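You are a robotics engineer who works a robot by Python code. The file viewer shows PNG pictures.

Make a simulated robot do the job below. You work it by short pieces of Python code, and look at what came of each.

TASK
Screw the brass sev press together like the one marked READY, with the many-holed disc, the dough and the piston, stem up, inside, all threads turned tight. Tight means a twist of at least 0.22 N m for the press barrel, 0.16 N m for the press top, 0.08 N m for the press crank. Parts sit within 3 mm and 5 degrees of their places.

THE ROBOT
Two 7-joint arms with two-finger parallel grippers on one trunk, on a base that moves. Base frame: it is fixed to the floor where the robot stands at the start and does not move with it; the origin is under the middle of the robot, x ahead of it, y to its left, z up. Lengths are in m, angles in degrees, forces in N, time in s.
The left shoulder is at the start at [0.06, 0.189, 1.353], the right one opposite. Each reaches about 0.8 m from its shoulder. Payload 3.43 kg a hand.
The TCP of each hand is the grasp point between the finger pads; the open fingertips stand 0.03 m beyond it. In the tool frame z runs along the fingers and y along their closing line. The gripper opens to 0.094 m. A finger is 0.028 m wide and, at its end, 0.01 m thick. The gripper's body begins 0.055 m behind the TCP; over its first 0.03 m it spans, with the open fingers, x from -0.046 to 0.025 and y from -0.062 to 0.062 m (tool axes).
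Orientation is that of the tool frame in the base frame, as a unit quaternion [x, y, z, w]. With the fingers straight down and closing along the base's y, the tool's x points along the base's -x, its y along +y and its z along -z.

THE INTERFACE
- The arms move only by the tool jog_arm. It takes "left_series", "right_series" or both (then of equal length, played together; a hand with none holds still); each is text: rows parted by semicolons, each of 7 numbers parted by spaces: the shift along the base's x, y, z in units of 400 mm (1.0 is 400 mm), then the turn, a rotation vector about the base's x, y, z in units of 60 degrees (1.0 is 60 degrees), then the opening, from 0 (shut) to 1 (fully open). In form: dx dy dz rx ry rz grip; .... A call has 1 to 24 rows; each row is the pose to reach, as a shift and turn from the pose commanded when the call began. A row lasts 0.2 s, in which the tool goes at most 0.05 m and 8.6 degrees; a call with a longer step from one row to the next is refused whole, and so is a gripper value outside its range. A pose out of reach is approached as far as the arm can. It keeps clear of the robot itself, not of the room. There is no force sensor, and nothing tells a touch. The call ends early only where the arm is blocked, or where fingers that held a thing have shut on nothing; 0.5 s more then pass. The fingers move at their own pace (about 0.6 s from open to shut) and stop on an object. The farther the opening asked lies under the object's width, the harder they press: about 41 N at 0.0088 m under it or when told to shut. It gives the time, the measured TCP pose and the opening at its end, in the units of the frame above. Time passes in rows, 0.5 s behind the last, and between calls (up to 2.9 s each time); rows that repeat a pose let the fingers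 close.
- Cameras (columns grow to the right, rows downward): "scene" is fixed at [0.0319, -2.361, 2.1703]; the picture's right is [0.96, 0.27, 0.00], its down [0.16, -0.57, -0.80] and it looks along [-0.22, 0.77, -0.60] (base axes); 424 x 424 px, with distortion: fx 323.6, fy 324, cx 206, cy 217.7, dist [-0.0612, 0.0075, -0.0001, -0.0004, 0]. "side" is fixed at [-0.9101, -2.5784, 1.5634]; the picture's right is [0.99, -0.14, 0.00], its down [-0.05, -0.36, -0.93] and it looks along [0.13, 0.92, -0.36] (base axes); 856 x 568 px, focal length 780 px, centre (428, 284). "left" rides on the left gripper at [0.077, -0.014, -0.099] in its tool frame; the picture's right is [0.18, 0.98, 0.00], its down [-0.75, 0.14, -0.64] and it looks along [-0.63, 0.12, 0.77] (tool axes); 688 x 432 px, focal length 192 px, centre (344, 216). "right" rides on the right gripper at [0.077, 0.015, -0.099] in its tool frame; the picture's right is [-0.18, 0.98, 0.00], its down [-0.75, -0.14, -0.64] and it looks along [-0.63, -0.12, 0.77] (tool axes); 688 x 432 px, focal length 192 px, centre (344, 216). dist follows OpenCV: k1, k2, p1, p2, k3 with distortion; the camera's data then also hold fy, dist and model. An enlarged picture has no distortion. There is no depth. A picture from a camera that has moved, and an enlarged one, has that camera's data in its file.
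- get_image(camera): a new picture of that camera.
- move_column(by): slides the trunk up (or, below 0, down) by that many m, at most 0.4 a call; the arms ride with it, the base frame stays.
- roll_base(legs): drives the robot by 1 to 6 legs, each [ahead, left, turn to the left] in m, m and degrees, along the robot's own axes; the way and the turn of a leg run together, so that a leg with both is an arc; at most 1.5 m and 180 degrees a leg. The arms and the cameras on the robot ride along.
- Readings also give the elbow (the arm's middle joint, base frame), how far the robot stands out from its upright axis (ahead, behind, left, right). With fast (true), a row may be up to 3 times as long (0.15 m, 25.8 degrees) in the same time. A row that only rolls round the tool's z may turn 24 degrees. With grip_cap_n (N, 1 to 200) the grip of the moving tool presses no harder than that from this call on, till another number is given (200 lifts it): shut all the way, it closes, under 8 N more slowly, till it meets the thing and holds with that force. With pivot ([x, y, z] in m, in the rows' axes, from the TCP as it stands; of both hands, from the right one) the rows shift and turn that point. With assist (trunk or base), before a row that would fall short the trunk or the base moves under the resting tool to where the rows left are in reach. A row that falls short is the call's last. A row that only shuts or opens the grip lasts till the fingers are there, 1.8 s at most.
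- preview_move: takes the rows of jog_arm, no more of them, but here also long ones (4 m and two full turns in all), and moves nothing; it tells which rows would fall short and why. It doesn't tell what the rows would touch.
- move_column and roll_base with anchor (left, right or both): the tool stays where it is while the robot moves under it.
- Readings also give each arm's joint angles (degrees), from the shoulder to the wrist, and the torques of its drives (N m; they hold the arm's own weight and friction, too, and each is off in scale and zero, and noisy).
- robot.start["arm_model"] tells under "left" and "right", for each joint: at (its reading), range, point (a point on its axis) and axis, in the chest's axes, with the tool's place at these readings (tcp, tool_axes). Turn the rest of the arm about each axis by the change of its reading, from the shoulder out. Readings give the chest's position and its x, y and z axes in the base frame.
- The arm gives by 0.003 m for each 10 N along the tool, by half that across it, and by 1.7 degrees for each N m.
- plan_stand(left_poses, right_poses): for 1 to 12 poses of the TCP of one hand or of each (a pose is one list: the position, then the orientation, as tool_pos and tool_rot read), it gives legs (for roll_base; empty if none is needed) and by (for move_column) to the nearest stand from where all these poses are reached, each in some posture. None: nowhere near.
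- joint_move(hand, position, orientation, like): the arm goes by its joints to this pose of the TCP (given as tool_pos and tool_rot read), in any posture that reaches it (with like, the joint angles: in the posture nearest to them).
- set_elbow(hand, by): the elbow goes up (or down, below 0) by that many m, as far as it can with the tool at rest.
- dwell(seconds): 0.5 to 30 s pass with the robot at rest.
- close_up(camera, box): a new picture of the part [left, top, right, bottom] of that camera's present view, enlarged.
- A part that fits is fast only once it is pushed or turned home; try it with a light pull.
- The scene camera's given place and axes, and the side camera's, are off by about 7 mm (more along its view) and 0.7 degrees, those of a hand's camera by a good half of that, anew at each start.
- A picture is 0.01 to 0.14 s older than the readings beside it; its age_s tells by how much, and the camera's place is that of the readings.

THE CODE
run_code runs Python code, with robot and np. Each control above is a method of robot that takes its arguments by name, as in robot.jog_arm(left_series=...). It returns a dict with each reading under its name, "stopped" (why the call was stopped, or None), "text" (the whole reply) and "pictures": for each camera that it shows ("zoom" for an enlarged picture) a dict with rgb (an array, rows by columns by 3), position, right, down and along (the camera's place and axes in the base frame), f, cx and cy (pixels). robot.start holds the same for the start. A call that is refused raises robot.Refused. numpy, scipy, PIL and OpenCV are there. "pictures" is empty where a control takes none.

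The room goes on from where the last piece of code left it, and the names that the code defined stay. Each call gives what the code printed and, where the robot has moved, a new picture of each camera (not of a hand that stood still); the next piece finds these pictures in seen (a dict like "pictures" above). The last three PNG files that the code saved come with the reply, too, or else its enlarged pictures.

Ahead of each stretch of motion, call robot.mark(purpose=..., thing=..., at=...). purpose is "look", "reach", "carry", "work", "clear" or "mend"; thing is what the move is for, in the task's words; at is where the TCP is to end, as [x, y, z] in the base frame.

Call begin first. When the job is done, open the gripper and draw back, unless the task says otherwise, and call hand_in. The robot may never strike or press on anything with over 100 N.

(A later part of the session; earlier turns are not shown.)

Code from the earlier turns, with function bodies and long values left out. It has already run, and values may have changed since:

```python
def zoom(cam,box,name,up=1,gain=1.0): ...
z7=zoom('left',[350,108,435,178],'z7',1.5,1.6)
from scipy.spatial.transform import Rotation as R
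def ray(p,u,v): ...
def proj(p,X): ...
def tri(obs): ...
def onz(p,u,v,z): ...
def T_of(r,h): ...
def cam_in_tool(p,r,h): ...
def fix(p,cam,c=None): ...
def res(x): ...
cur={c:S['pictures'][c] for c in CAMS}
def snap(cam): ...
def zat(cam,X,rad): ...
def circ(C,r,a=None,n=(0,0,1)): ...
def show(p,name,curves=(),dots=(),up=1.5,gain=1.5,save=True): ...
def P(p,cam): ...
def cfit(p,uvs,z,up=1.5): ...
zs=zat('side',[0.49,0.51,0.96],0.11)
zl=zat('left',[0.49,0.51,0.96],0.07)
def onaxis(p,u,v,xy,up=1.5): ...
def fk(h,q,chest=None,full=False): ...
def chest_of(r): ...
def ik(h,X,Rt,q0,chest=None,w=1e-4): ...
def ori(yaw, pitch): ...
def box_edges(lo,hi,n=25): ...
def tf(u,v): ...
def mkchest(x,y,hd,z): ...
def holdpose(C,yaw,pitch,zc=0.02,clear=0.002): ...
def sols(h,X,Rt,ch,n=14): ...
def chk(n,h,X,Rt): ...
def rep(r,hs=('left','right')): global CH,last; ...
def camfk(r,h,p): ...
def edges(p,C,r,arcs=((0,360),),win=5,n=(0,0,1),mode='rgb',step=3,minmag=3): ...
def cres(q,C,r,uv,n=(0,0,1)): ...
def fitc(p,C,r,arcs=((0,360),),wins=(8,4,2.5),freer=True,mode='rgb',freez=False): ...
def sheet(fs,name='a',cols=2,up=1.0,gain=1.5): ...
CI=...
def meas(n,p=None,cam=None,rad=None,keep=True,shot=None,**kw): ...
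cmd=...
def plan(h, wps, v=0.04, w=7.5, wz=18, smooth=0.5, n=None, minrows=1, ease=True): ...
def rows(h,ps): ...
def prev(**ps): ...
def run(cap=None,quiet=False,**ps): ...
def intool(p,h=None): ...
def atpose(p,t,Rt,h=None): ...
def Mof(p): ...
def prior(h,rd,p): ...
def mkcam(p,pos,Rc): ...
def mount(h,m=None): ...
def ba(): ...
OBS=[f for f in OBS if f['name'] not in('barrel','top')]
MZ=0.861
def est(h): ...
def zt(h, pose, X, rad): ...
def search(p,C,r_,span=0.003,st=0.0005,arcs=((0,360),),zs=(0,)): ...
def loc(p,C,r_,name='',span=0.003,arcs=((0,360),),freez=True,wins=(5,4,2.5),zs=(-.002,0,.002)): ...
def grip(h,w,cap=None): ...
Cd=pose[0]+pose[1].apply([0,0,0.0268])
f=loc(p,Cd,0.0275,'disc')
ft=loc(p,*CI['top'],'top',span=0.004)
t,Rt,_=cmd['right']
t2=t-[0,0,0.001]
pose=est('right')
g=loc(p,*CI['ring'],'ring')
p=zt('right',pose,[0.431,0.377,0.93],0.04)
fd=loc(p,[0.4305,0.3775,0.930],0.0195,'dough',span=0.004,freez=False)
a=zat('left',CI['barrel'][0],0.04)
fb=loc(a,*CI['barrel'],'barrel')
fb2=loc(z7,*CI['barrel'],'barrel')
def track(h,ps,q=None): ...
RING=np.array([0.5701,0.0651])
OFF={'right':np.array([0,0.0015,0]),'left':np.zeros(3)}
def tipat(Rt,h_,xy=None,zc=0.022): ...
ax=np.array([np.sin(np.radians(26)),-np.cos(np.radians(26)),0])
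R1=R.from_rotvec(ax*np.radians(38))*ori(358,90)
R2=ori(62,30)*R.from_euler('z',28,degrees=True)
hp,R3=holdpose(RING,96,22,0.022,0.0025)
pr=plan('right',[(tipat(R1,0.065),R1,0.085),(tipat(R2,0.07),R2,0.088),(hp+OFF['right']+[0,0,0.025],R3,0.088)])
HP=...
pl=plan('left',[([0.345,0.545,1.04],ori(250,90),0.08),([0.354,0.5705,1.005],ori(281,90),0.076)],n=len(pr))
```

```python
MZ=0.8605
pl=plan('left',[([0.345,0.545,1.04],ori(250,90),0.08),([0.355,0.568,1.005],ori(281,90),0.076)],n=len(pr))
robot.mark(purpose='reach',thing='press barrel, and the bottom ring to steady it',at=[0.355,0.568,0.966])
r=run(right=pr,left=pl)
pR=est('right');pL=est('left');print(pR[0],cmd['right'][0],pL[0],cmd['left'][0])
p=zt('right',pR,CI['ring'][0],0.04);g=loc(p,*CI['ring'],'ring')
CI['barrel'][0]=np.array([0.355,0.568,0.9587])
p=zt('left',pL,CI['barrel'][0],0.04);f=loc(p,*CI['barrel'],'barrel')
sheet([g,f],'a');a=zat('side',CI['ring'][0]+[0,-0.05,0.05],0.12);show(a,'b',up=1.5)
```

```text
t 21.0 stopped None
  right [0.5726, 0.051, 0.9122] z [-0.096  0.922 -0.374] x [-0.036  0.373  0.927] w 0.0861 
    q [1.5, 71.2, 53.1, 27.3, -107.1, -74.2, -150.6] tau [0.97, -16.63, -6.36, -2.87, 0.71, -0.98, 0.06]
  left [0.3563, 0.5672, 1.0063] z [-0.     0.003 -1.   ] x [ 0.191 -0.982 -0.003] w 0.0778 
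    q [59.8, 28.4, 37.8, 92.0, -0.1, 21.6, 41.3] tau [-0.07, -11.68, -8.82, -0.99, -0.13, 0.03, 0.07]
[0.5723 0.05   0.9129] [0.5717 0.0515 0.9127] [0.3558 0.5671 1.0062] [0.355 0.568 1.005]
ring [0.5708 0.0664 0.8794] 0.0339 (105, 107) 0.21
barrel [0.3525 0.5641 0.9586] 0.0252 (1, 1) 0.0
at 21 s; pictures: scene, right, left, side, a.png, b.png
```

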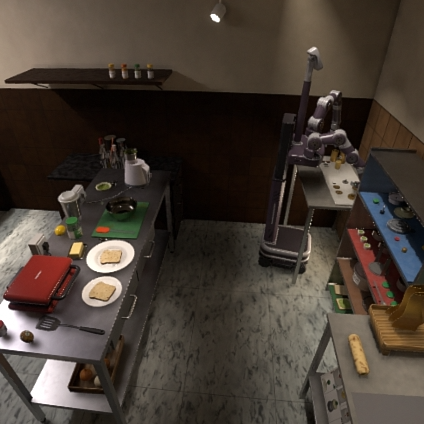

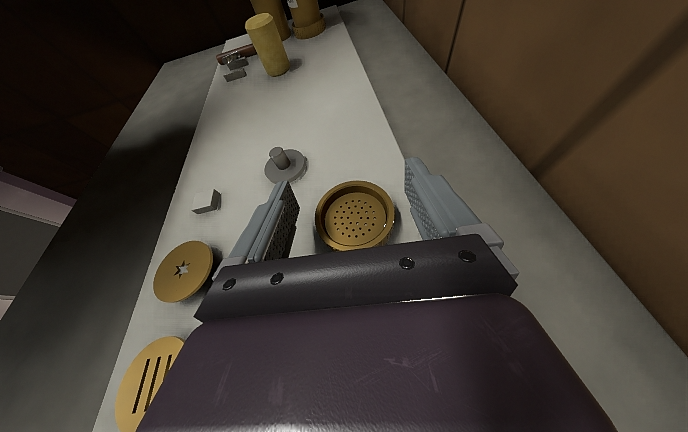

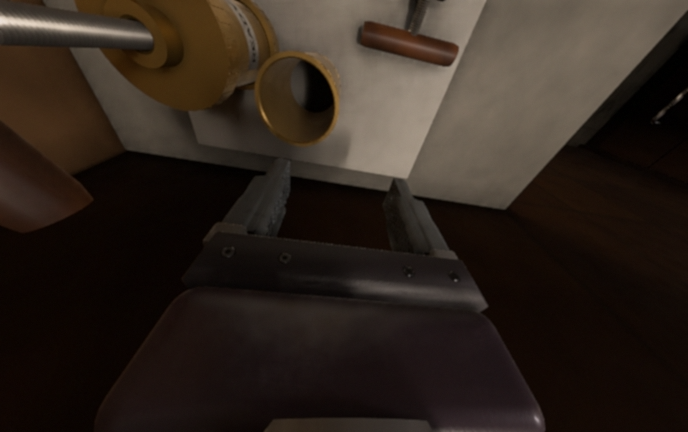

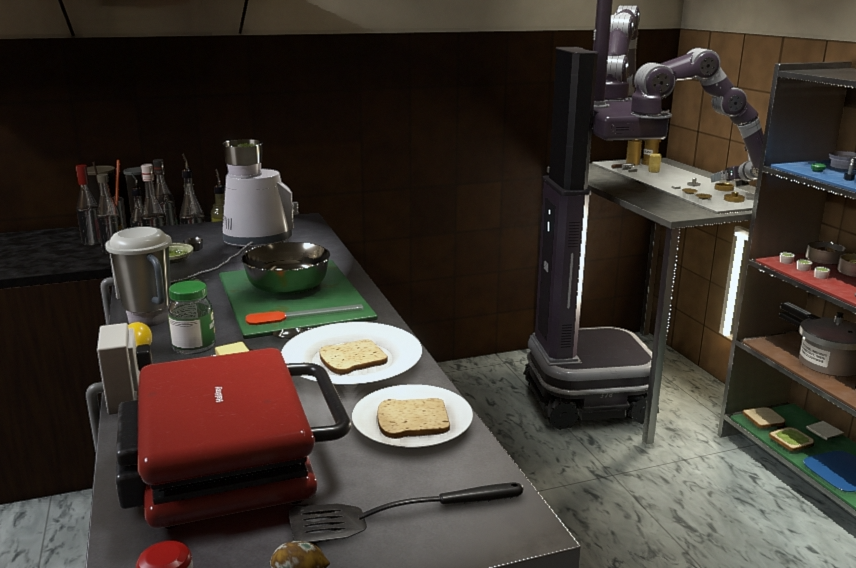

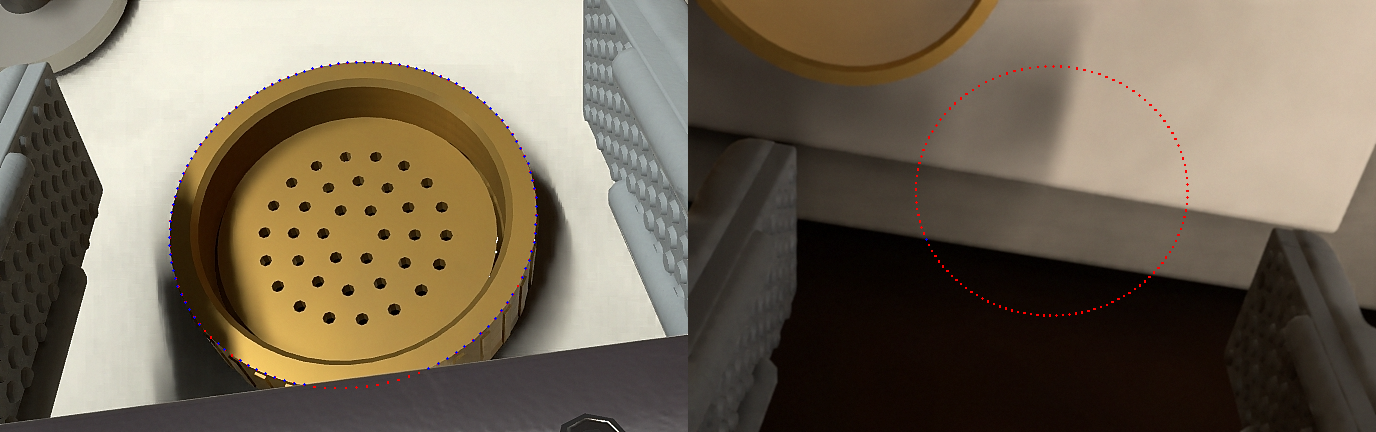

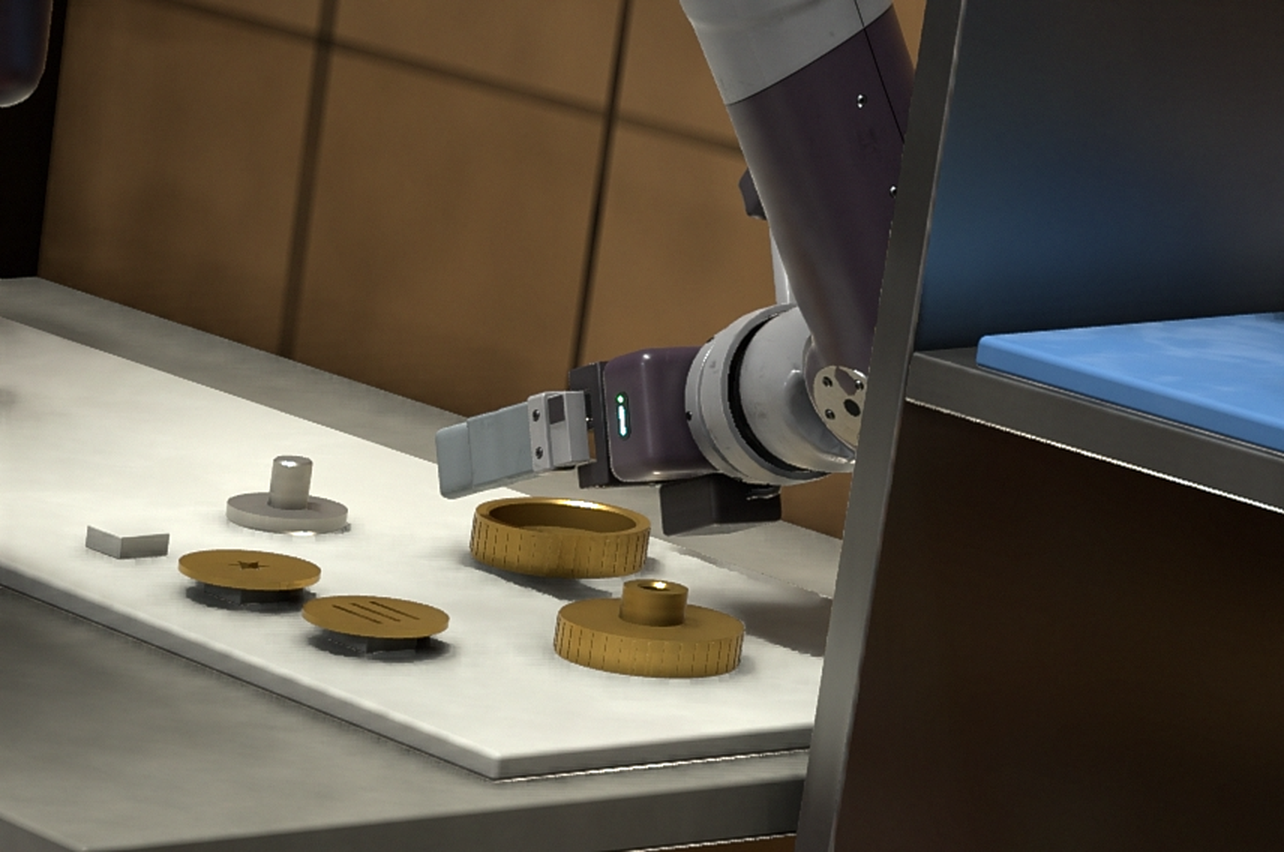

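```python
print([round((t+Rt.apply(HP))[:,2].min(),3) for t,Rt,_ in pl])
q=atpose(cur['left'],*pL,h='left');B=onz(q,296,98,0.9587);print(B)
p=zt('left',pL,B,0.04);f=loc(p,B,0.0252,'barrel',span=0.004)
print('ready boss',onz(q,155,40,0.984),'handle ends',onz(q,362,33,0.869),onz(q,457,55,0.869))
sheet([f],'a',1,up=1.5)
a=zat('side',[0.42,0.48,0.9],0.1);show(a,'b',[circ([0.355,0.568,MZ],0.028),circ([*f['C'][:2],MZ],0.028),circ([0.4737,0.5225,MZ],0.034)],up=1.5)
p=zt('right',pR,[0.42,0.48,0.9],0.1);show(p,'c',[circ([0.355,0.568,MZ],0.028),circ([*f['C'][:2],MZ],0.028),circ([0.4737,0.5225,MZ],0.034)],up=1.5)
```

```text
[np.float64(1.032), np.float64(1.03), np.float64(1.029), np.float64(1.027), np.float64(1.025), np.float64(1.023), np.float64(1.021), np.float64(1.02), np.float64(1.018), np.float64(1.016), np.float64(1.014), np.float64(1.012), np.float64(1.009), np.float64(1.005), np.float64(1.0), np.float64(0.994), np.float64(0.988), np.float64(0.982), np.float64(0.977), np.float64(0.975)]
[0.4036 0.5253 0.9587]
barrel [0.4009 0.5287 0.9602] 0.0252 (68, 84) 0.43
ready boss [0.4678 0.5209 0.984 ] handle ends [0.372  0.4727 0.869 ] [0.281  0.4534 0.869 ]
at 21 s; pictures: a.png, b.png, c.png
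```

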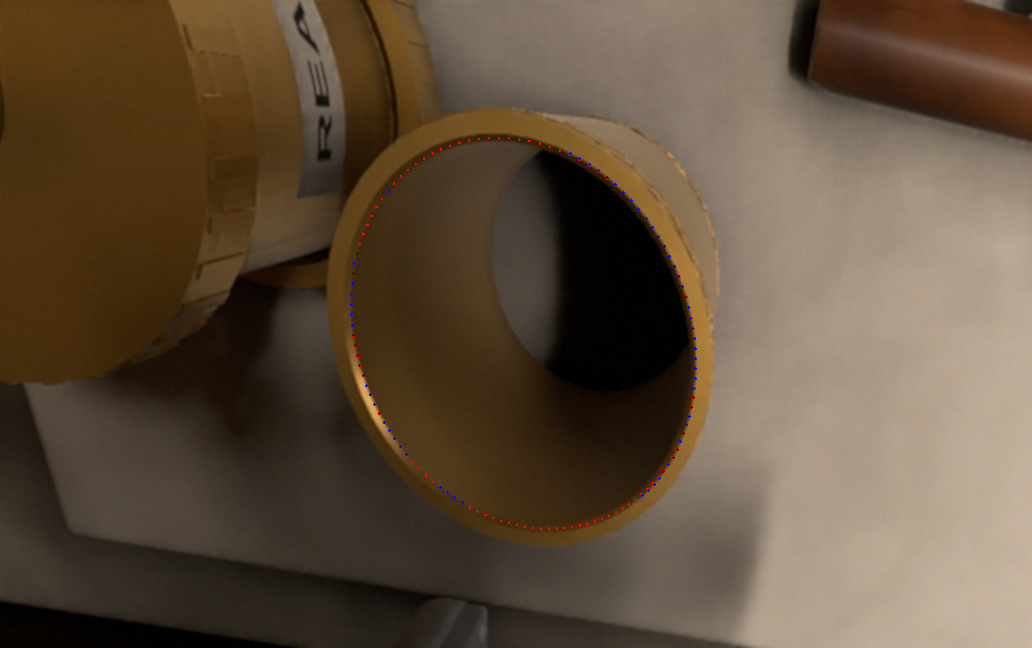

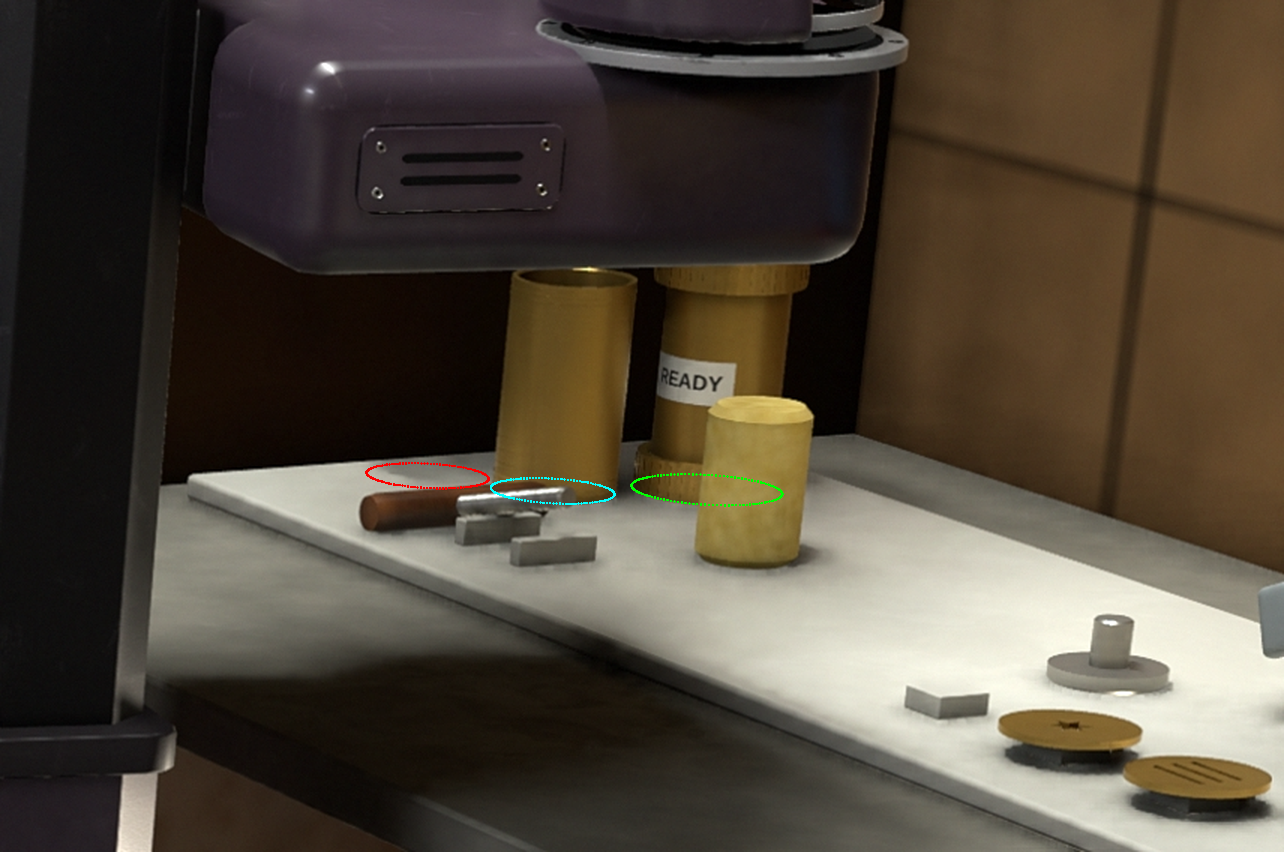

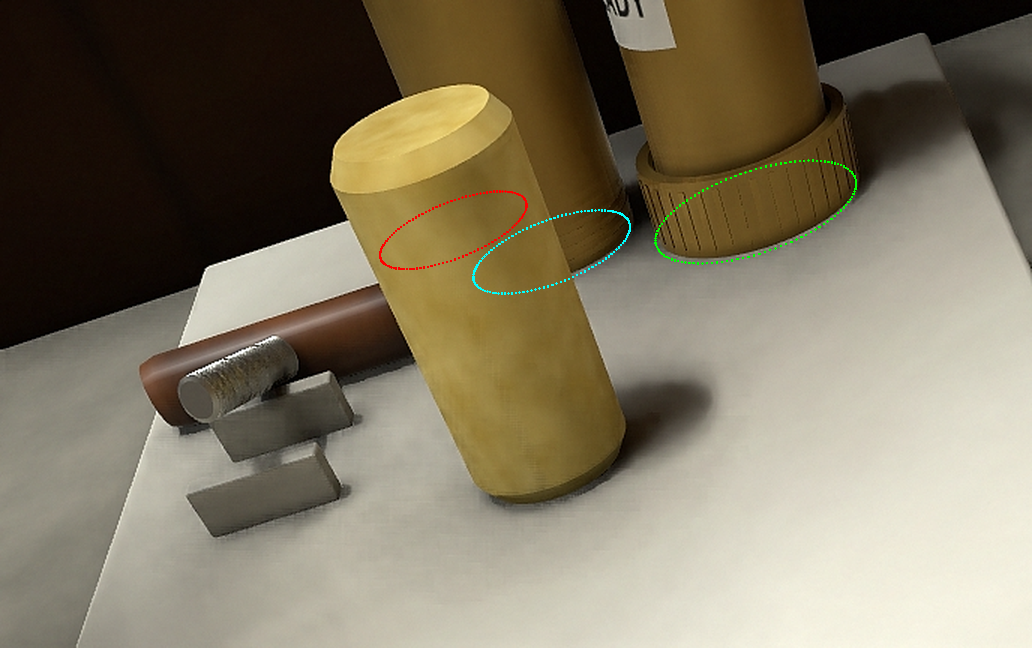

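```python
p=zt('left',pL,onz(q,55,195,1.062),0.03);show(p,'a',gain=2.5)
print(onz(q,57,215,1.062))
for u,v in((708,214),(541,190)):
    o,d=ray(fix(zs,'side'),u/1.5,v/1.5);ts=np.linspace(3.2,3.7,5001);X=o+ts[:,None]*d;dd=np.linalg.norm(X[:,:2]-[0.4737,0.5225],axis=1)-0.045
    print(X[np.where(np.diff(np.sign(dd)))[0]])
print(onz(fix(zl,'left'),852/1.5,575/1.5,1.062))
p2=zt('left',pL,[0.4737,0.5225,0.97],0.05);fr=loc(p2,[0.4737,0.5225,0.9705],0.0339,'ready top',span=0.004)
p3=zt('left',pL,B,0.04);fo=loc(p3,f['C'],0.028,'barrel outer');fbo=loc(p3,[*f['C'][:2],MZ],0.025,'bottom',freez=False)
sheet([fr,fo,fbo],'b')
a=zat('scene',[0.44,0.52,1.02],0.1);show(a,'c',up=2.3,gain=2)
```

```text
[0.4515 0.5618 1.062 ]
[[0.4989 0.4852 1.0632]
 [0.5184 0.5276 1.0563]]
[[0.4297 0.513  1.071 ]
 [0.4504 0.561  1.0635]]
[0.446  0.5568 1.062 ]
ready top [0.4737 0.5217 0.9734] 0.0339 (57, 62) 0.31
barrel outer [0.4014 0.5289 0.9604] 0.028 (91, 108) 0.36
bottom [0.4019 0.5293 0.8605] 0.0249 (69, 72) 0.27
at 21 s; pictures: a.png, b.png, c.png
```

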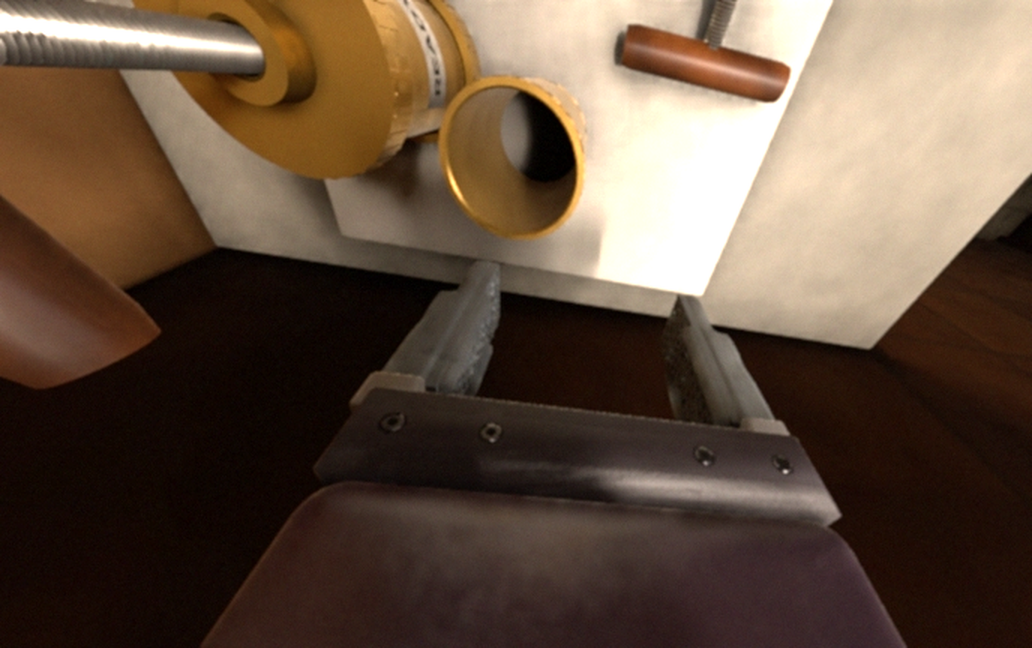

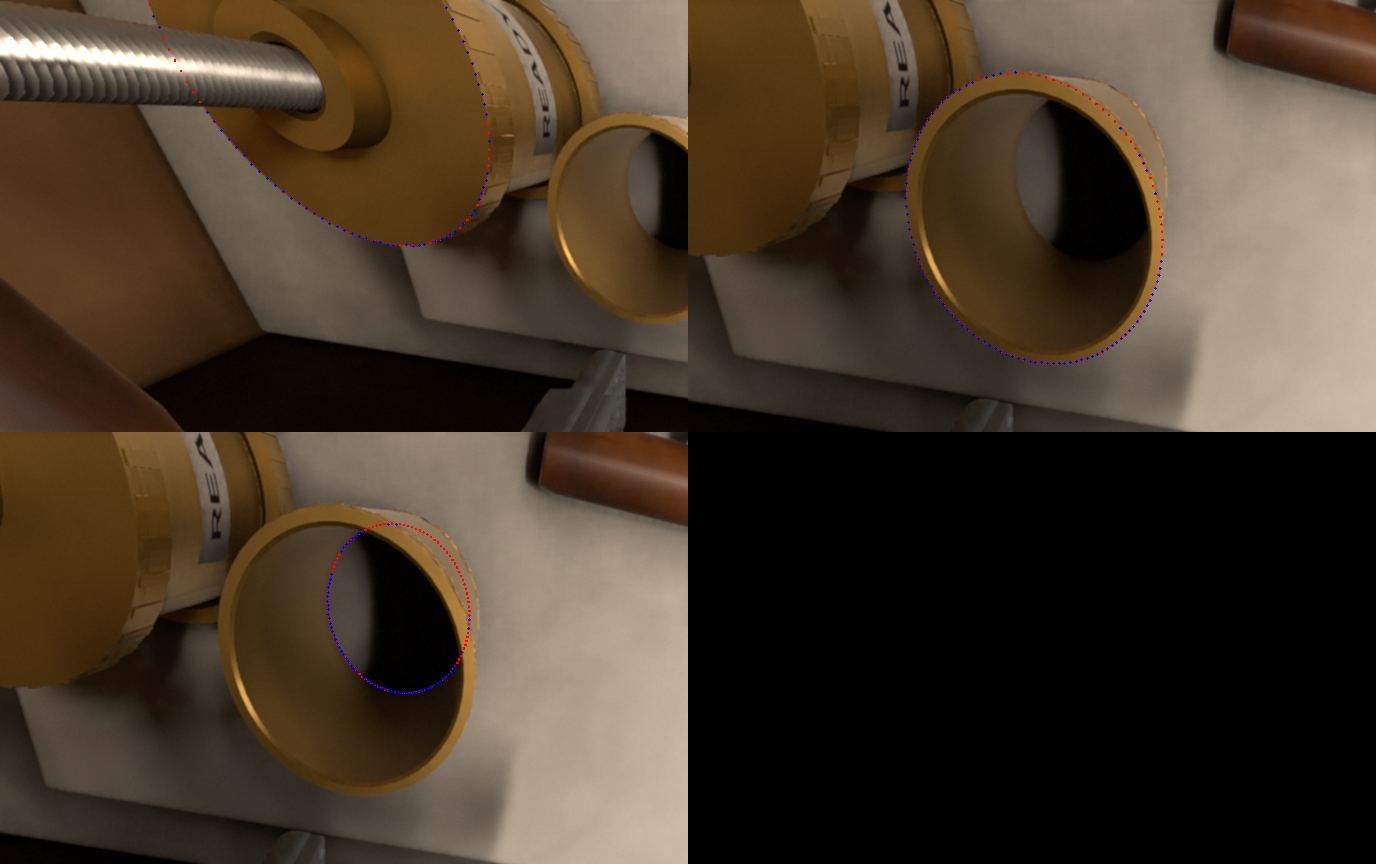

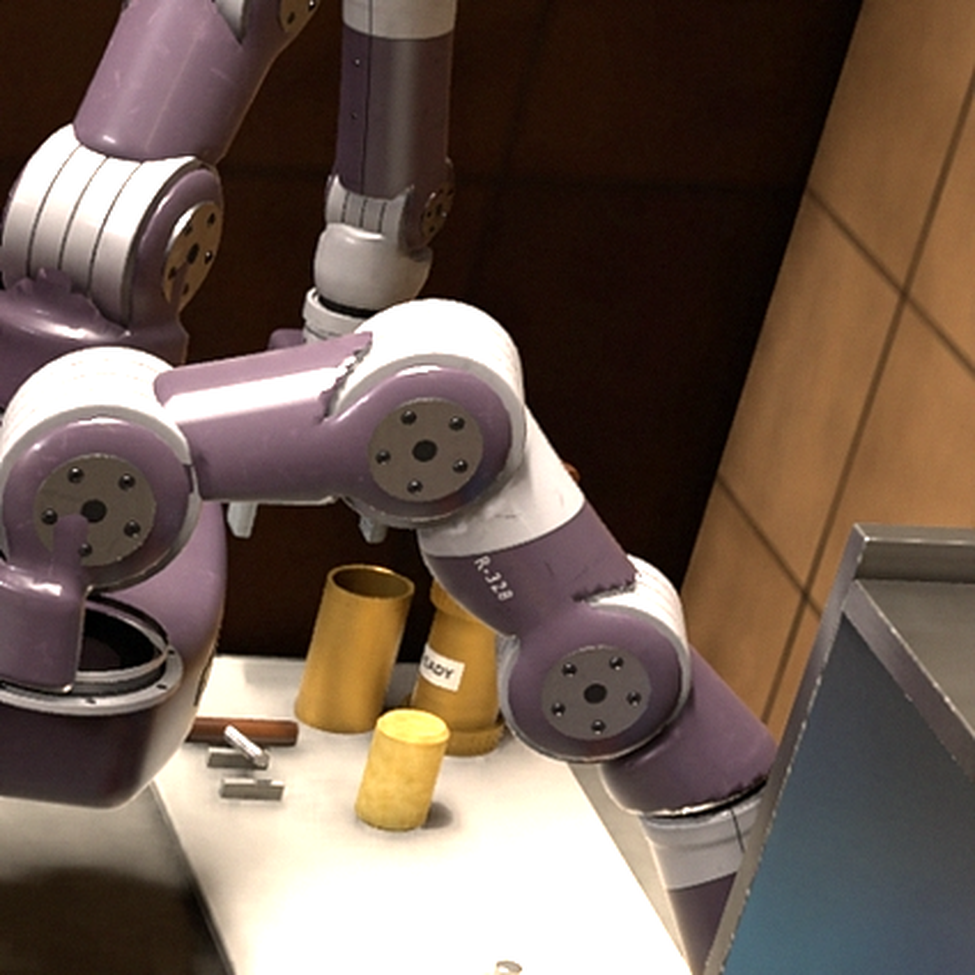

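```python
def boxes(h,w):
    s=-1 if h=='left' else 1;a=w/2
    return {'f+':([-.014,a,0.002],[.014,a+.010,.03]),'f-':([-.014,-a-.010,0.002],[.014,-a,.03]),
     'F+':([-.015,a-.003,-.07],[.015,a+.016,.005]),'F-':([-.015,-a-.016,-.07],[.015,-a+.003,.005]),
     'body':([-.025,-.051,-.102],[.025,.051,-.055]),'bulge':([-.046,-.02,-.10],[-.02,.02,-.058]),'wrist':([-.036,-.036,-.17],[.036,.036,-.1]),'w2':([-.045,-.045,-.25],[.045,.045,-.17]),
     'cam':([.066,s*.016-.016,-.128],[.104,s*.016+.016,-.089]),'rod':([.03,-.02,-.135],[.09,.02,-.105])}
def clear(h,ps,obst):
    out={}
    for n_,(Pn,rad) in obst.items():
        best=(9,)
        for i,(t,Rt,w) in enumerate(ps):
            Q=Rt.inv().apply(Pn-t)
            for b,(lo,hi) in boxes(h,w).items():
                d=np.linalg.norm(np.maximum(0,np.maximum(np.array(lo)-Q,Q-np.array(hi))),axis=1).min()-rad
                if d<best[0]:best=(round(float(d),4),b,i)
        out[n_]=best
    return out
def cyl(xy,r_,z0,z1):return np.vstack([circ([*xy,z],r_) for z in np.linspace(z0,z1,max(2,int((z1-z0)/0.005)))]+[circ([*xy,z1],r_*s) for s in(.3,.6)])
BAR=np.array([0.4016,0.529])
OB={'handle':(np.linspace([0.4505,0.561,1.063],[0.498,0.484,1.063],40),0.009),'ready':(np.vstack([cyl([0.4737,0.522],0.0345,MZ,0.974),cyl([0.4737,0.522],0.012,0.97,1.06)]),0),
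'wall':(np.array([[*tf(u,0.562),z] for u in np.arange(0.2,0.75,0.01) for z in np.arange(0.86,1.35,0.01)]),0),'barrel':(cyl(BAR,0.028,MZ,0.96),0),'dough':(cyl([0.43,0.379],0.0225,MZ,0.93),0)}
Rg=ori(210,90);G=np.r_[BAR,0.968]+Rg.apply([0.008,0,0]);OFF['left']=np.array([-0.0006,0.0008,-0.0005])
pl=plan('left',[([0.375,0.528,1.005],ori(222,90),0.076),(G+OFF['left']+[0,0,0.032],Rg,0.074),(G+OFF['left'],Rg,0.07)],v=0.018,wz=12,smooth=0.3)
print(len(pl),clear('left',pl,OB))
d=g['C']-CI['ring'][0];print(d,hp)
tR=holdpose(g['C'][:2],96,22,0.022,0.003)[0]+(cmd['right'][0]-pR[0])+[0,0,0.0005]
pr=plan('right',[(tR,None,0.082)],n=len(pl));print(tR)
OB2={'top':(np.vstack([cyl([0.5277,-0.089],0.0345,MZ,0.876),cyl([0.5277,-0.089],0.012,0.87,0.89)]),0),'ring':(cyl(RING,0.034,MZ,0.879),0),'piston':(np.vstack([cyl([0.488,0.141],0.0245,MZ,0.868),cyl([0.488,0.141],0.008,0.867,0.888)]),0)}
print(clear('right',pr,OB2),(pr[-1][0]+pr[-1][1].apply(HP))[:,2].min()-MZ)
```

```text
10 {'handle': (0.0115, 'bulge', 9), 'ready': (0.0176, 'F-', 9), 'wall': (0.0279, 'w2', 0), 'barrel': (0.0039, 'F-', 9), 'dough': (0.0819, 'f-', 9)}
[0.0006 0.001  0.0005] [0.5717 0.05   0.8877]
[0.5717 0.0529 0.888 ]
{'top': (0.0141, 'bulge', 9), 'ring': (0.0051, 'F-', 9), 'piston': (0.0479, 'f-', 9)} 0.003299491651598152
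at 21 s; pictures: none, as the robot has not moved
```

```python
robot.mark(purpose='reach',thing='press barrel, and the bottom ring to steady it',at=[float(x) for x in G])
r=run(right=pr,left=pl)
pR=est('right');pL=est('left');print(pR[0],cmd['right'][0],pL[0],cmd['left'][0])
def tl(pose,X):return pose[1].inv().apply(np.asarray(X)-pose[0])
p=zt('right',pR,CI['ring'][0],0.04);g=loc(p,*CI['ring'],'ring');print(tl(pR,g['C']))
p=zt('left',pL,[*BAR,0.96],0.04);f=loc(p,[*BAR,0.96],0.028,'barrel');print(tl(pL,f['C']))
sheet([g,f],'a');a=zat('side',CI['ring'][0]+[0,-0.05,0.02],0.05);show(a,'b',up=1.5)
```

```text
Traceback (most recent call last):
  File "code28", line 3, in <module>
    r=run(right=pr,left=pl)
  File "code15", line 50, in run
    r=robot.jog_arm(**kw)
Refused: row 2 steps farther than a row can; nothing moved
at 21 s; pictures: scene, side
```

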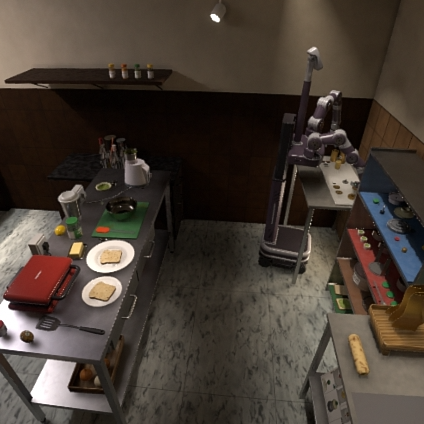

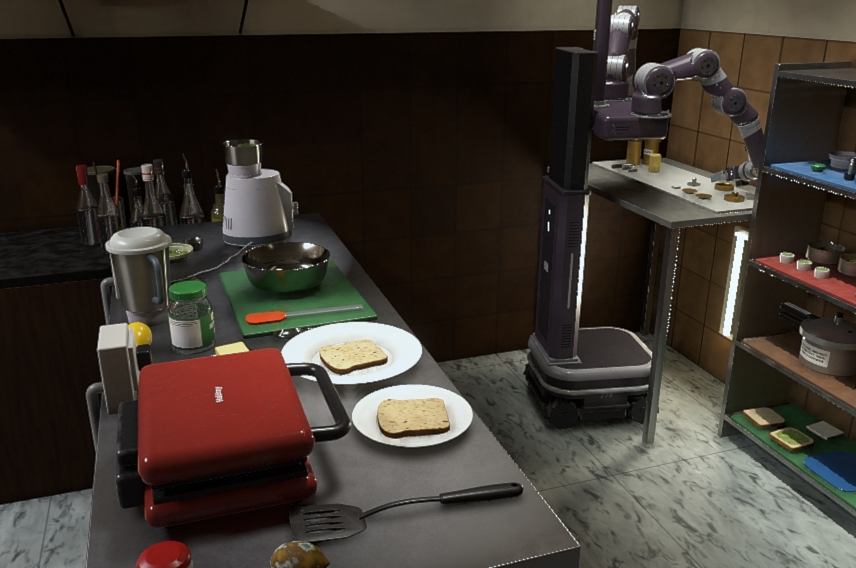

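```python
pl=plan('left',[([0.375,0.528,1.005],ori(222,90),0.076),(G+OFF['left']+[0,0,0.032],Rg,0.074),(G+OFF['left'],Rg,0.07)],v=0.018,wz=8.4,smooth=0.3)
pr=plan('right',[(tR,None,0.082)],n=len(pl))
r=run(right=pr,left=pl)
pR=est('right');pL=est('left');print(pR[0],cmd['right'][0],pL[0],cmd['left'][0])
def tl(pose,X):return pose[1].inv().apply(np.asarray(X)-pose[0])
p=zt('right',pR,CI['ring'][0],0.04);g=loc(p,*CI['ring'],'ring');print(tl(pR,g['C']))
p=zt('left',pL,[*BAR,0.96],0.04);f=loc(p,[*BAR,0.96],0.028,'barrel');print(tl(pL,f['C']))
sheet([g,f],'a');a=zat('side',CI['ring'][0]+[0,-0.05,0.02],0.05);show(a,'b',up=1.5)
```

```text
t 23.9 stopped None
  right [0.5707, 0.0523, 0.889] z [-0.097  0.922 -0.375] x [-0.035  0.374  0.927] w 0.083 
    q [1.2, 78.0, 49.2, 24.2, -107.0, -74.2, -150.3] tau [0.85, -16.79, -6.25, -3.0, 0.69, -1.03, 0.06]
  left [0.3951, 0.525, 0.9675] z [-0.001 -0.004 -1.   ] x [-0.867 -0.499  0.003] w 0.071 
    q [51.0, 32.7, 40.6, 90.9, 0.5, 15.9, -21.5] tau [0.53, -12.07, -8.24, -0.47, -0.09, -0.08, 0.08]
[0.5709 0.0516 0.8896] [0.5717 0.0529 0.888 ] [0.3942 0.5243 0.9679] [0.3941 0.5258 0.9675]
ring [0.5694 0.0667 0.8792] 0.0339 (115, 116) 0.17
[-0.004   0.0001  0.0179]
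barrel [0.4016 0.5293 0.9597] 0.028 (103, 108) 0.31
[-0.0089  0.0006  0.0081]
at 24 s; pictures: scene, right, left, side, a.png, b.png
```

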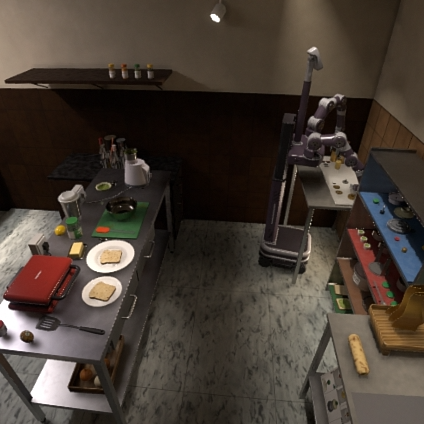

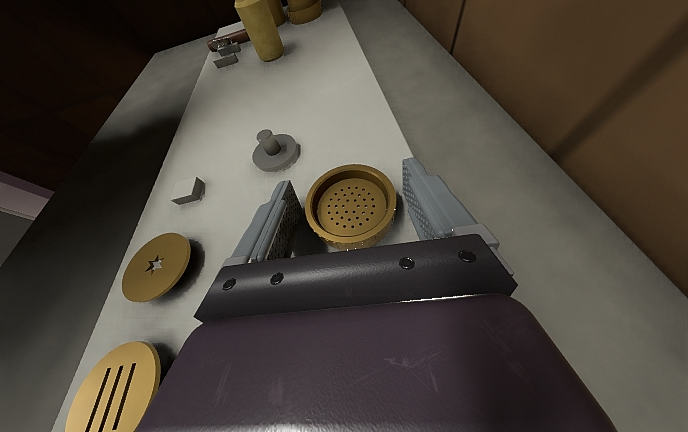

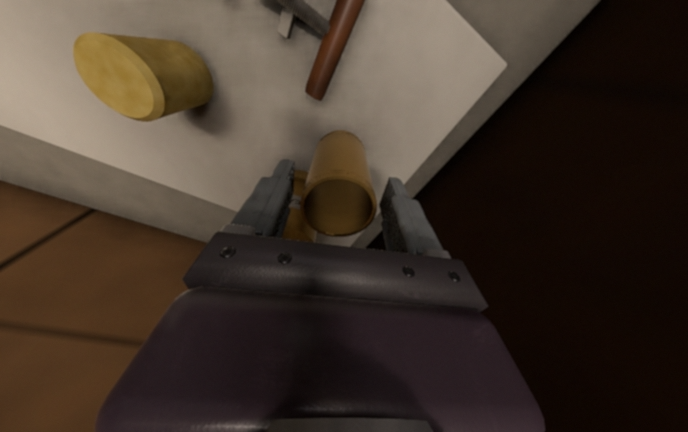

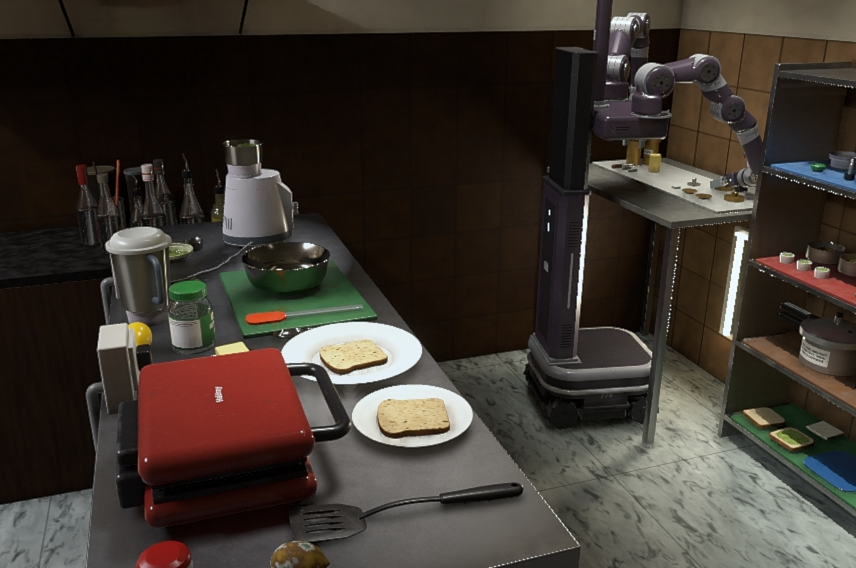

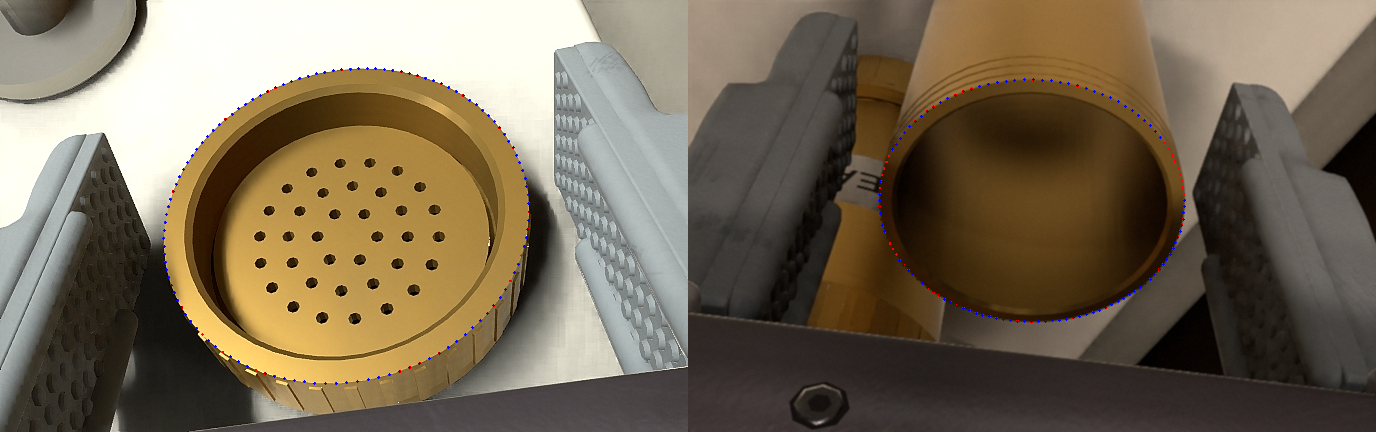

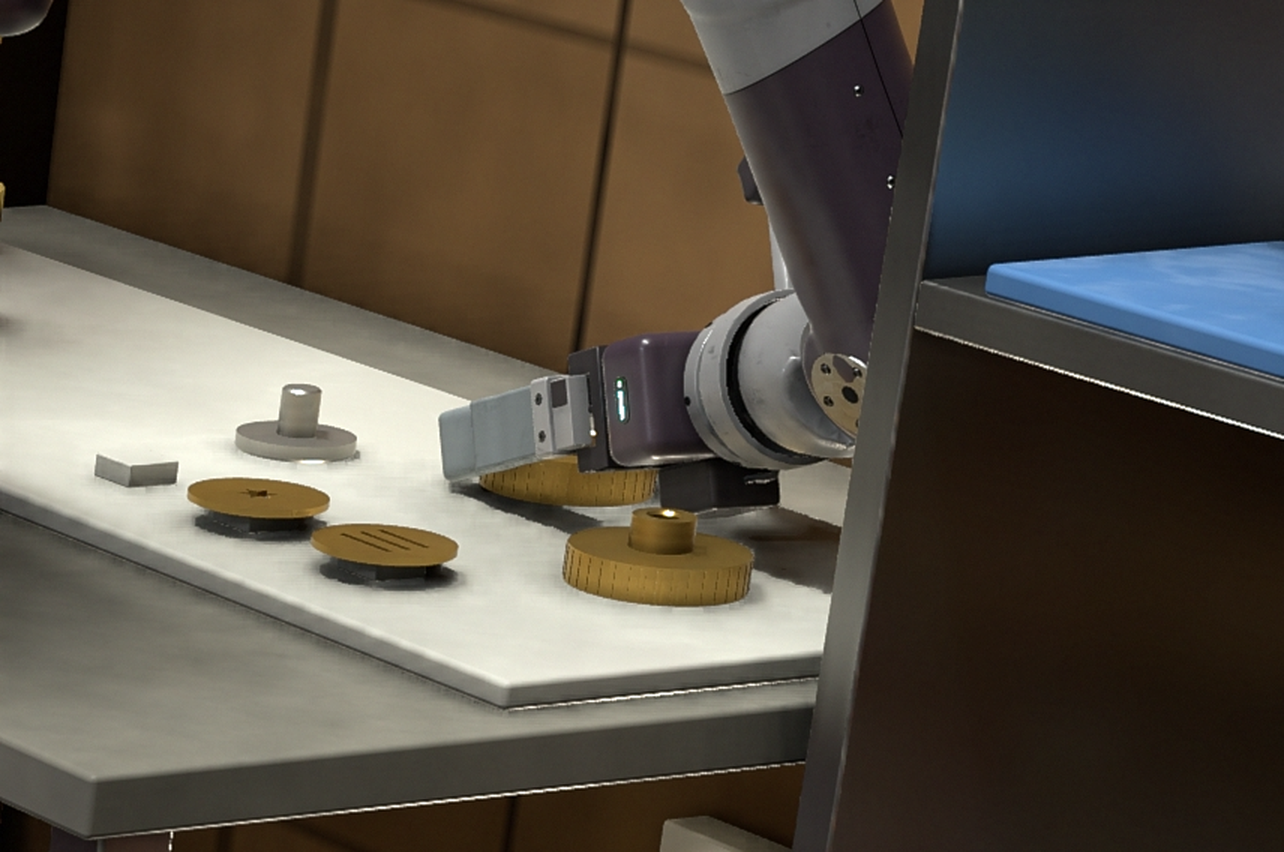

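```python
tr=cmd['right'][0]-[0,0,0.0015];tl_=cmd['left'][0]+pL[1].apply([-0.0009,0.0006,0])
r=run(cap=35,right=[[tr,cmd['right'][1],0.076],[tr,cmd['right'][1],0]],left=[[tl_,cmd['left'][1],0.064],[tl_,cmd['left'][1],0]])
pR=est('right');pL=est('left');print(pR[0],cmd['right'][0],pL[0],cmd['left'][0])
p=zt('right',pR,CI['ring'][0],0.04);g=loc(p,*CI['ring'],'ring');print(tl(pR,g['C']))
p=zt('left',pL,[*BAR,0.96],0.04);f=loc(p,[*BAR,0.96],0.028,'barrel');bt=tl(pL,f['C']);print(bt)
p=zt('left',pL,[0.43,0.379,0.93],0.03);fd=loc(p,[0.43,0.379,0.93],0.0193,'dough',span=0.004)
sheet([g,f,fd],'a')
t=cmd['left'][0];Rb=ori(315,90);T=np.r_[g['C'][:2],0.998]-Rb.apply([bt[0],0,0])+OFF['left']
pl=plan('left',[(t+[-0.008,-0.002,0.035],None,None),([0.36,0.47,1.065],ori(215,90),None),([0.40,0.33,1.06],ori(245,90),None),(T+[-0.015,0.04,0.035],ori(308,90),None),(T+[0,0,0.028],Rb,None),(T,Rb,None)],v=0.036,wz=8,smooth=0.35)
def handpts(h,t,Rt,w):return t+Rt.apply(np.vstack([box_edges(lo,hi,8) for lo,hi in boxes(h,w).values()]))
OB['rhand']=(handpts('right',*pR,0.068),0)
print(len(pl),clear('left',[[a,b,0.056] for a,b,c in pl],OB))
for a,b,c in pl:
    x=a+b.apply([bt[0],0,0.107]);print(x.round(3),np.linalg.norm(x[:2]-[0.4737,0.522]).round(3),np.linalg.norm(x[:2]-[0.43,0.379]).round(3))
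prev(left=pl)
```

```text
t 25.2 stopped None
  right [0.5716, 0.0518, 0.8871] z [-0.096  0.922 -0.376] x [-0.039  0.373  0.927] w 0.0673 
    q [1.3, 78.7, 48.8, 23.8, -107.0, -74.1, -150.4] tau [0.39, -17.14, -6.75, -3.08, 0.78, -1.21, 0.1]
  left [0.3946, 0.5261, 0.9693] z [-0.005 -0.005 -1.   ] x [-0.868 -0.497  0.007] w 0.0549 
    q [51.1, 32.9, 40.3, 90.6, 0.4, 16.5, -21.6] tau [-0.05, -11.89, -8.95, -1.06, -0.18, -0.15, 0.12]
[0.5718 0.051  0.8873] [0.5717 0.0529 0.8865] [0.3945 0.5255 0.969 ] [0.3946 0.5268 0.9675]
ring [0.5702 0.0665 0.8794] 0.0339 (105, 107) 0.2
[-0.0015  0.      0.0174]
barrel [0.402  0.5301 0.9603] 0.028 (87, 89) 0.37
[-0.0089  0.0003  0.0087]
dough [0.433  0.3782 0.9287] 0.0193 (89, 93) 0.16
19 {'handle': (0.0146, 'bulge', 0), 'ready': (0.0214, 'F-', 0), 'wall': (0.0644, 'w2', 0), 'barrel': (0.0, 'f-', 0), 'dough': (0.0923, 'f-', 0), 'rhand': (0.0228, 'F+', 18)}
[0.398 0.53  0.878] 0.076 0.154
[0.389 0.518 0.908] 0.085 0.145
[0.378 0.497 0.933] 0.099 0.129
[0.37  0.473 0.954] 0.115 0.112
[0.376 0.442 0.957] 0.126 0.082
[0.385 0.408 0.956] 0.144 0.054
[0.394 0.375 0.954] 0.167 0.036
[0.404 0.342 0.953] 0.193 0.045
[0.421 0.313 0.95 ] 0.216 0.067
[0.439 0.285 0.947] 0.24 0.095
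[0.458 0.256 0.943] 0.266 0.126
[0.477 0.228 0.94 ] 0.294 0.158
[0.496 0.199 0.936] 0.324 0.192
[0.515 0.17  0.933] 0.354 0.225
[0.534 0.141 0.929] 0.386 0.26
[0.552 0.112 0.926] 0.418 0.294
[0.565 0.08  0.92 ] 0.451 0.328
[0.569 0.068 0.902] 0.464 0.341
[0.57  0.067 0.891] 0.465 0.342
every row is in reach
at 25 s; pictures: scene, right, left, side, a.png
```

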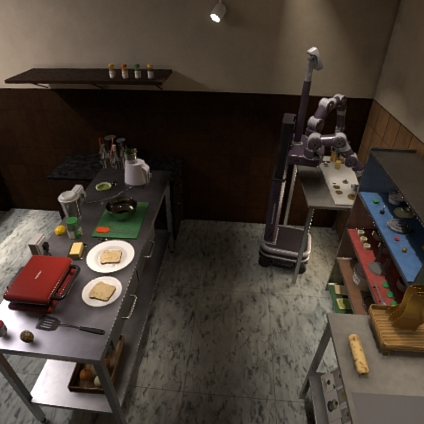

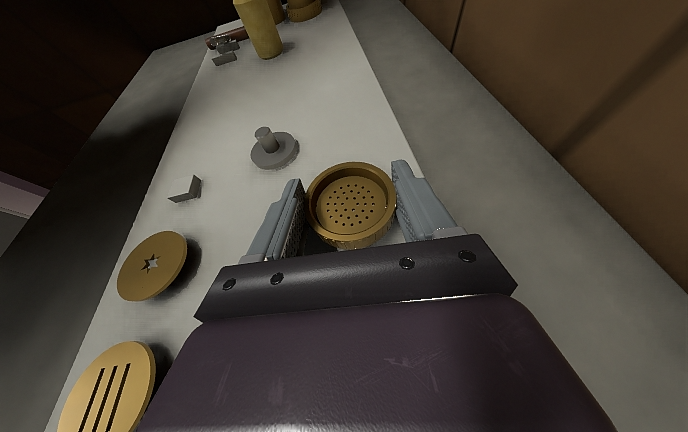

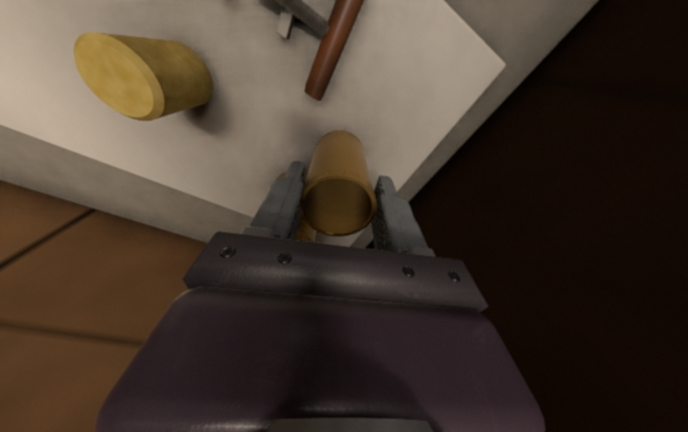

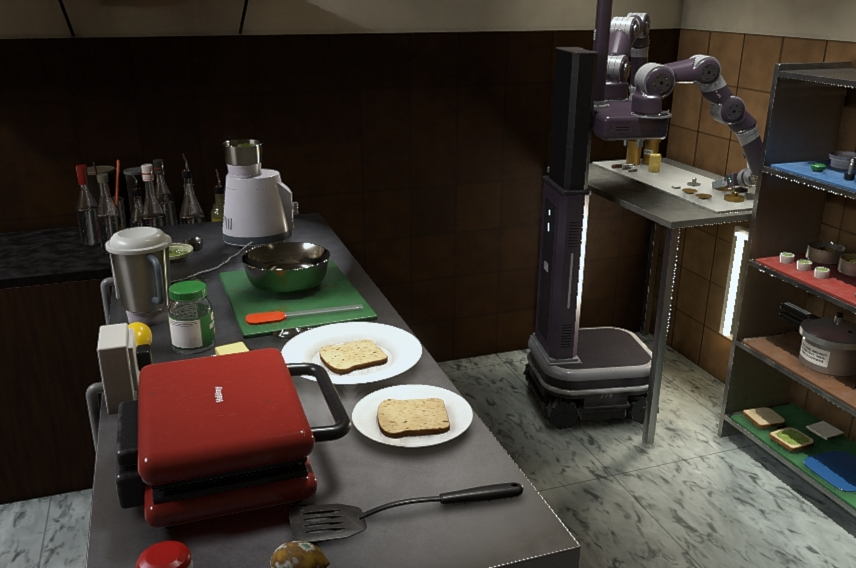

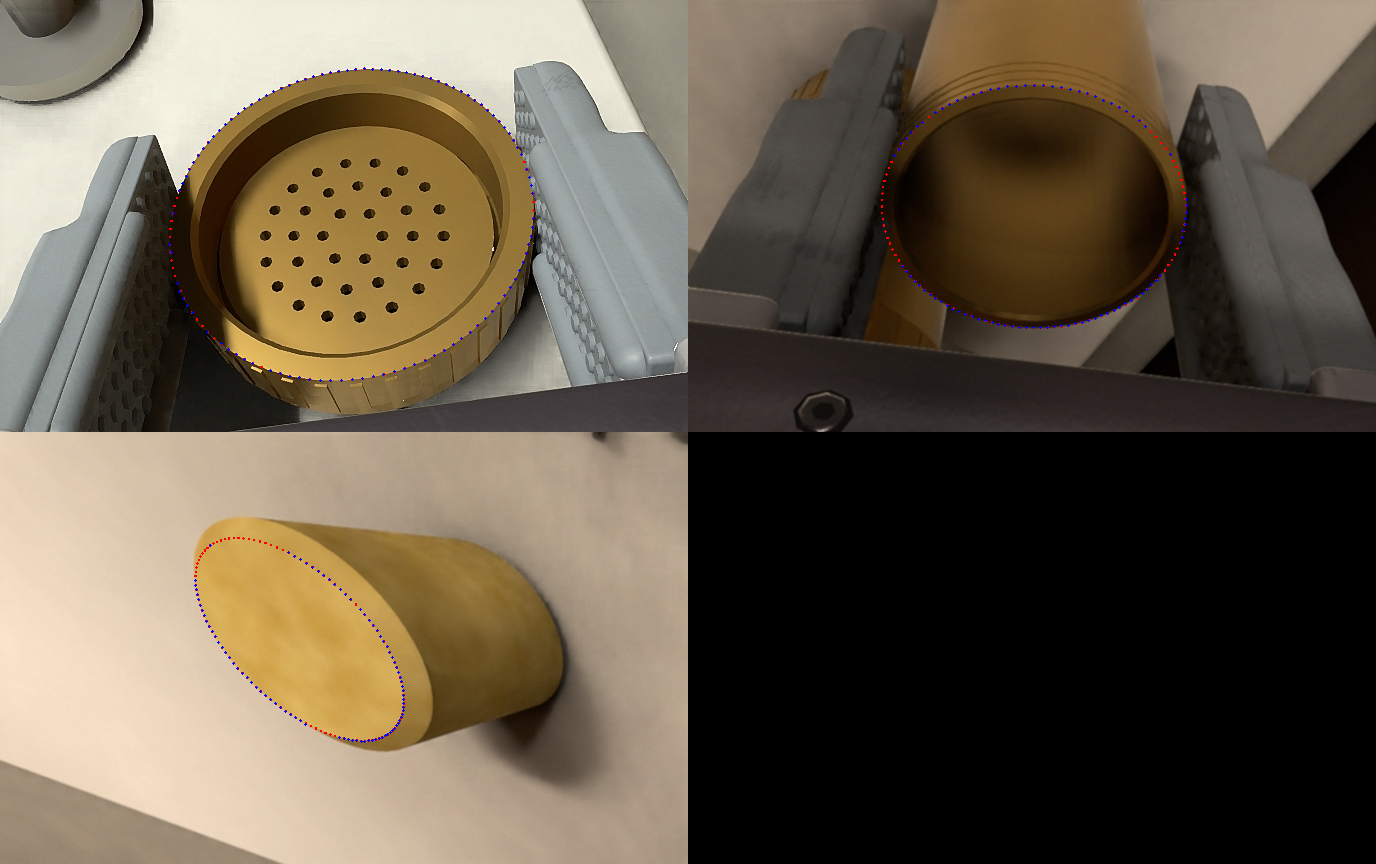

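```python
robot.mark(purpose='carry',thing='press barrel',at=[float(T[0]),float(T[1]),0.982])
r=run(left=pl)
pR=est('right');pL=est('left');print(pR[0],cmd['right'][0],pL[0],cmd['left'][0])
RC=g['C'].copy()
Bt=pL[0]+pL[1].apply(bt);Bb=Bt-[0,0,0.099];print(Bt)
p1=zt('right',pR,RC+[0,0,0.005],0.045);show(p1,'a',[circ(RC,0.0339),circ(Bb,0.028)])
p2=zt('left',pL,RC+[0,0,0.03],0.055);show(p2,'b',[circ(RC,0.0339),circ(Bb,0.028),circ(Bt,0.028)])
a=zat('side',RC+[0,0,0.08],0.1);show(a,'c',[circ(RC,0.0339),circ(Bb,0.028),circ(Bt,0.028)])
```

```text
t 30.3 stopped None
  left [0.5786, 0.0612, 0.9999] z [-0.001  0.003 -1.   ] x [ 0.71  -0.704 -0.003] w 0.0549 
    q [-24.7, 42.8, 28.8, 74.9, -0.2, 33.4, 160.1] tau [-0.62, -15.99, -10.62, -2.22, -0.21, -0.07, 0.17]
[0.5714 0.0503 0.8874] [0.5717 0.0529 0.8865] [0.5788 0.0611 0.9999] [0.5759 0.061  0.9975]
[0.5723 0.0673 0.9912]
at 30 s; pictures: scene, left, side, a.png, b.png, c.png
```

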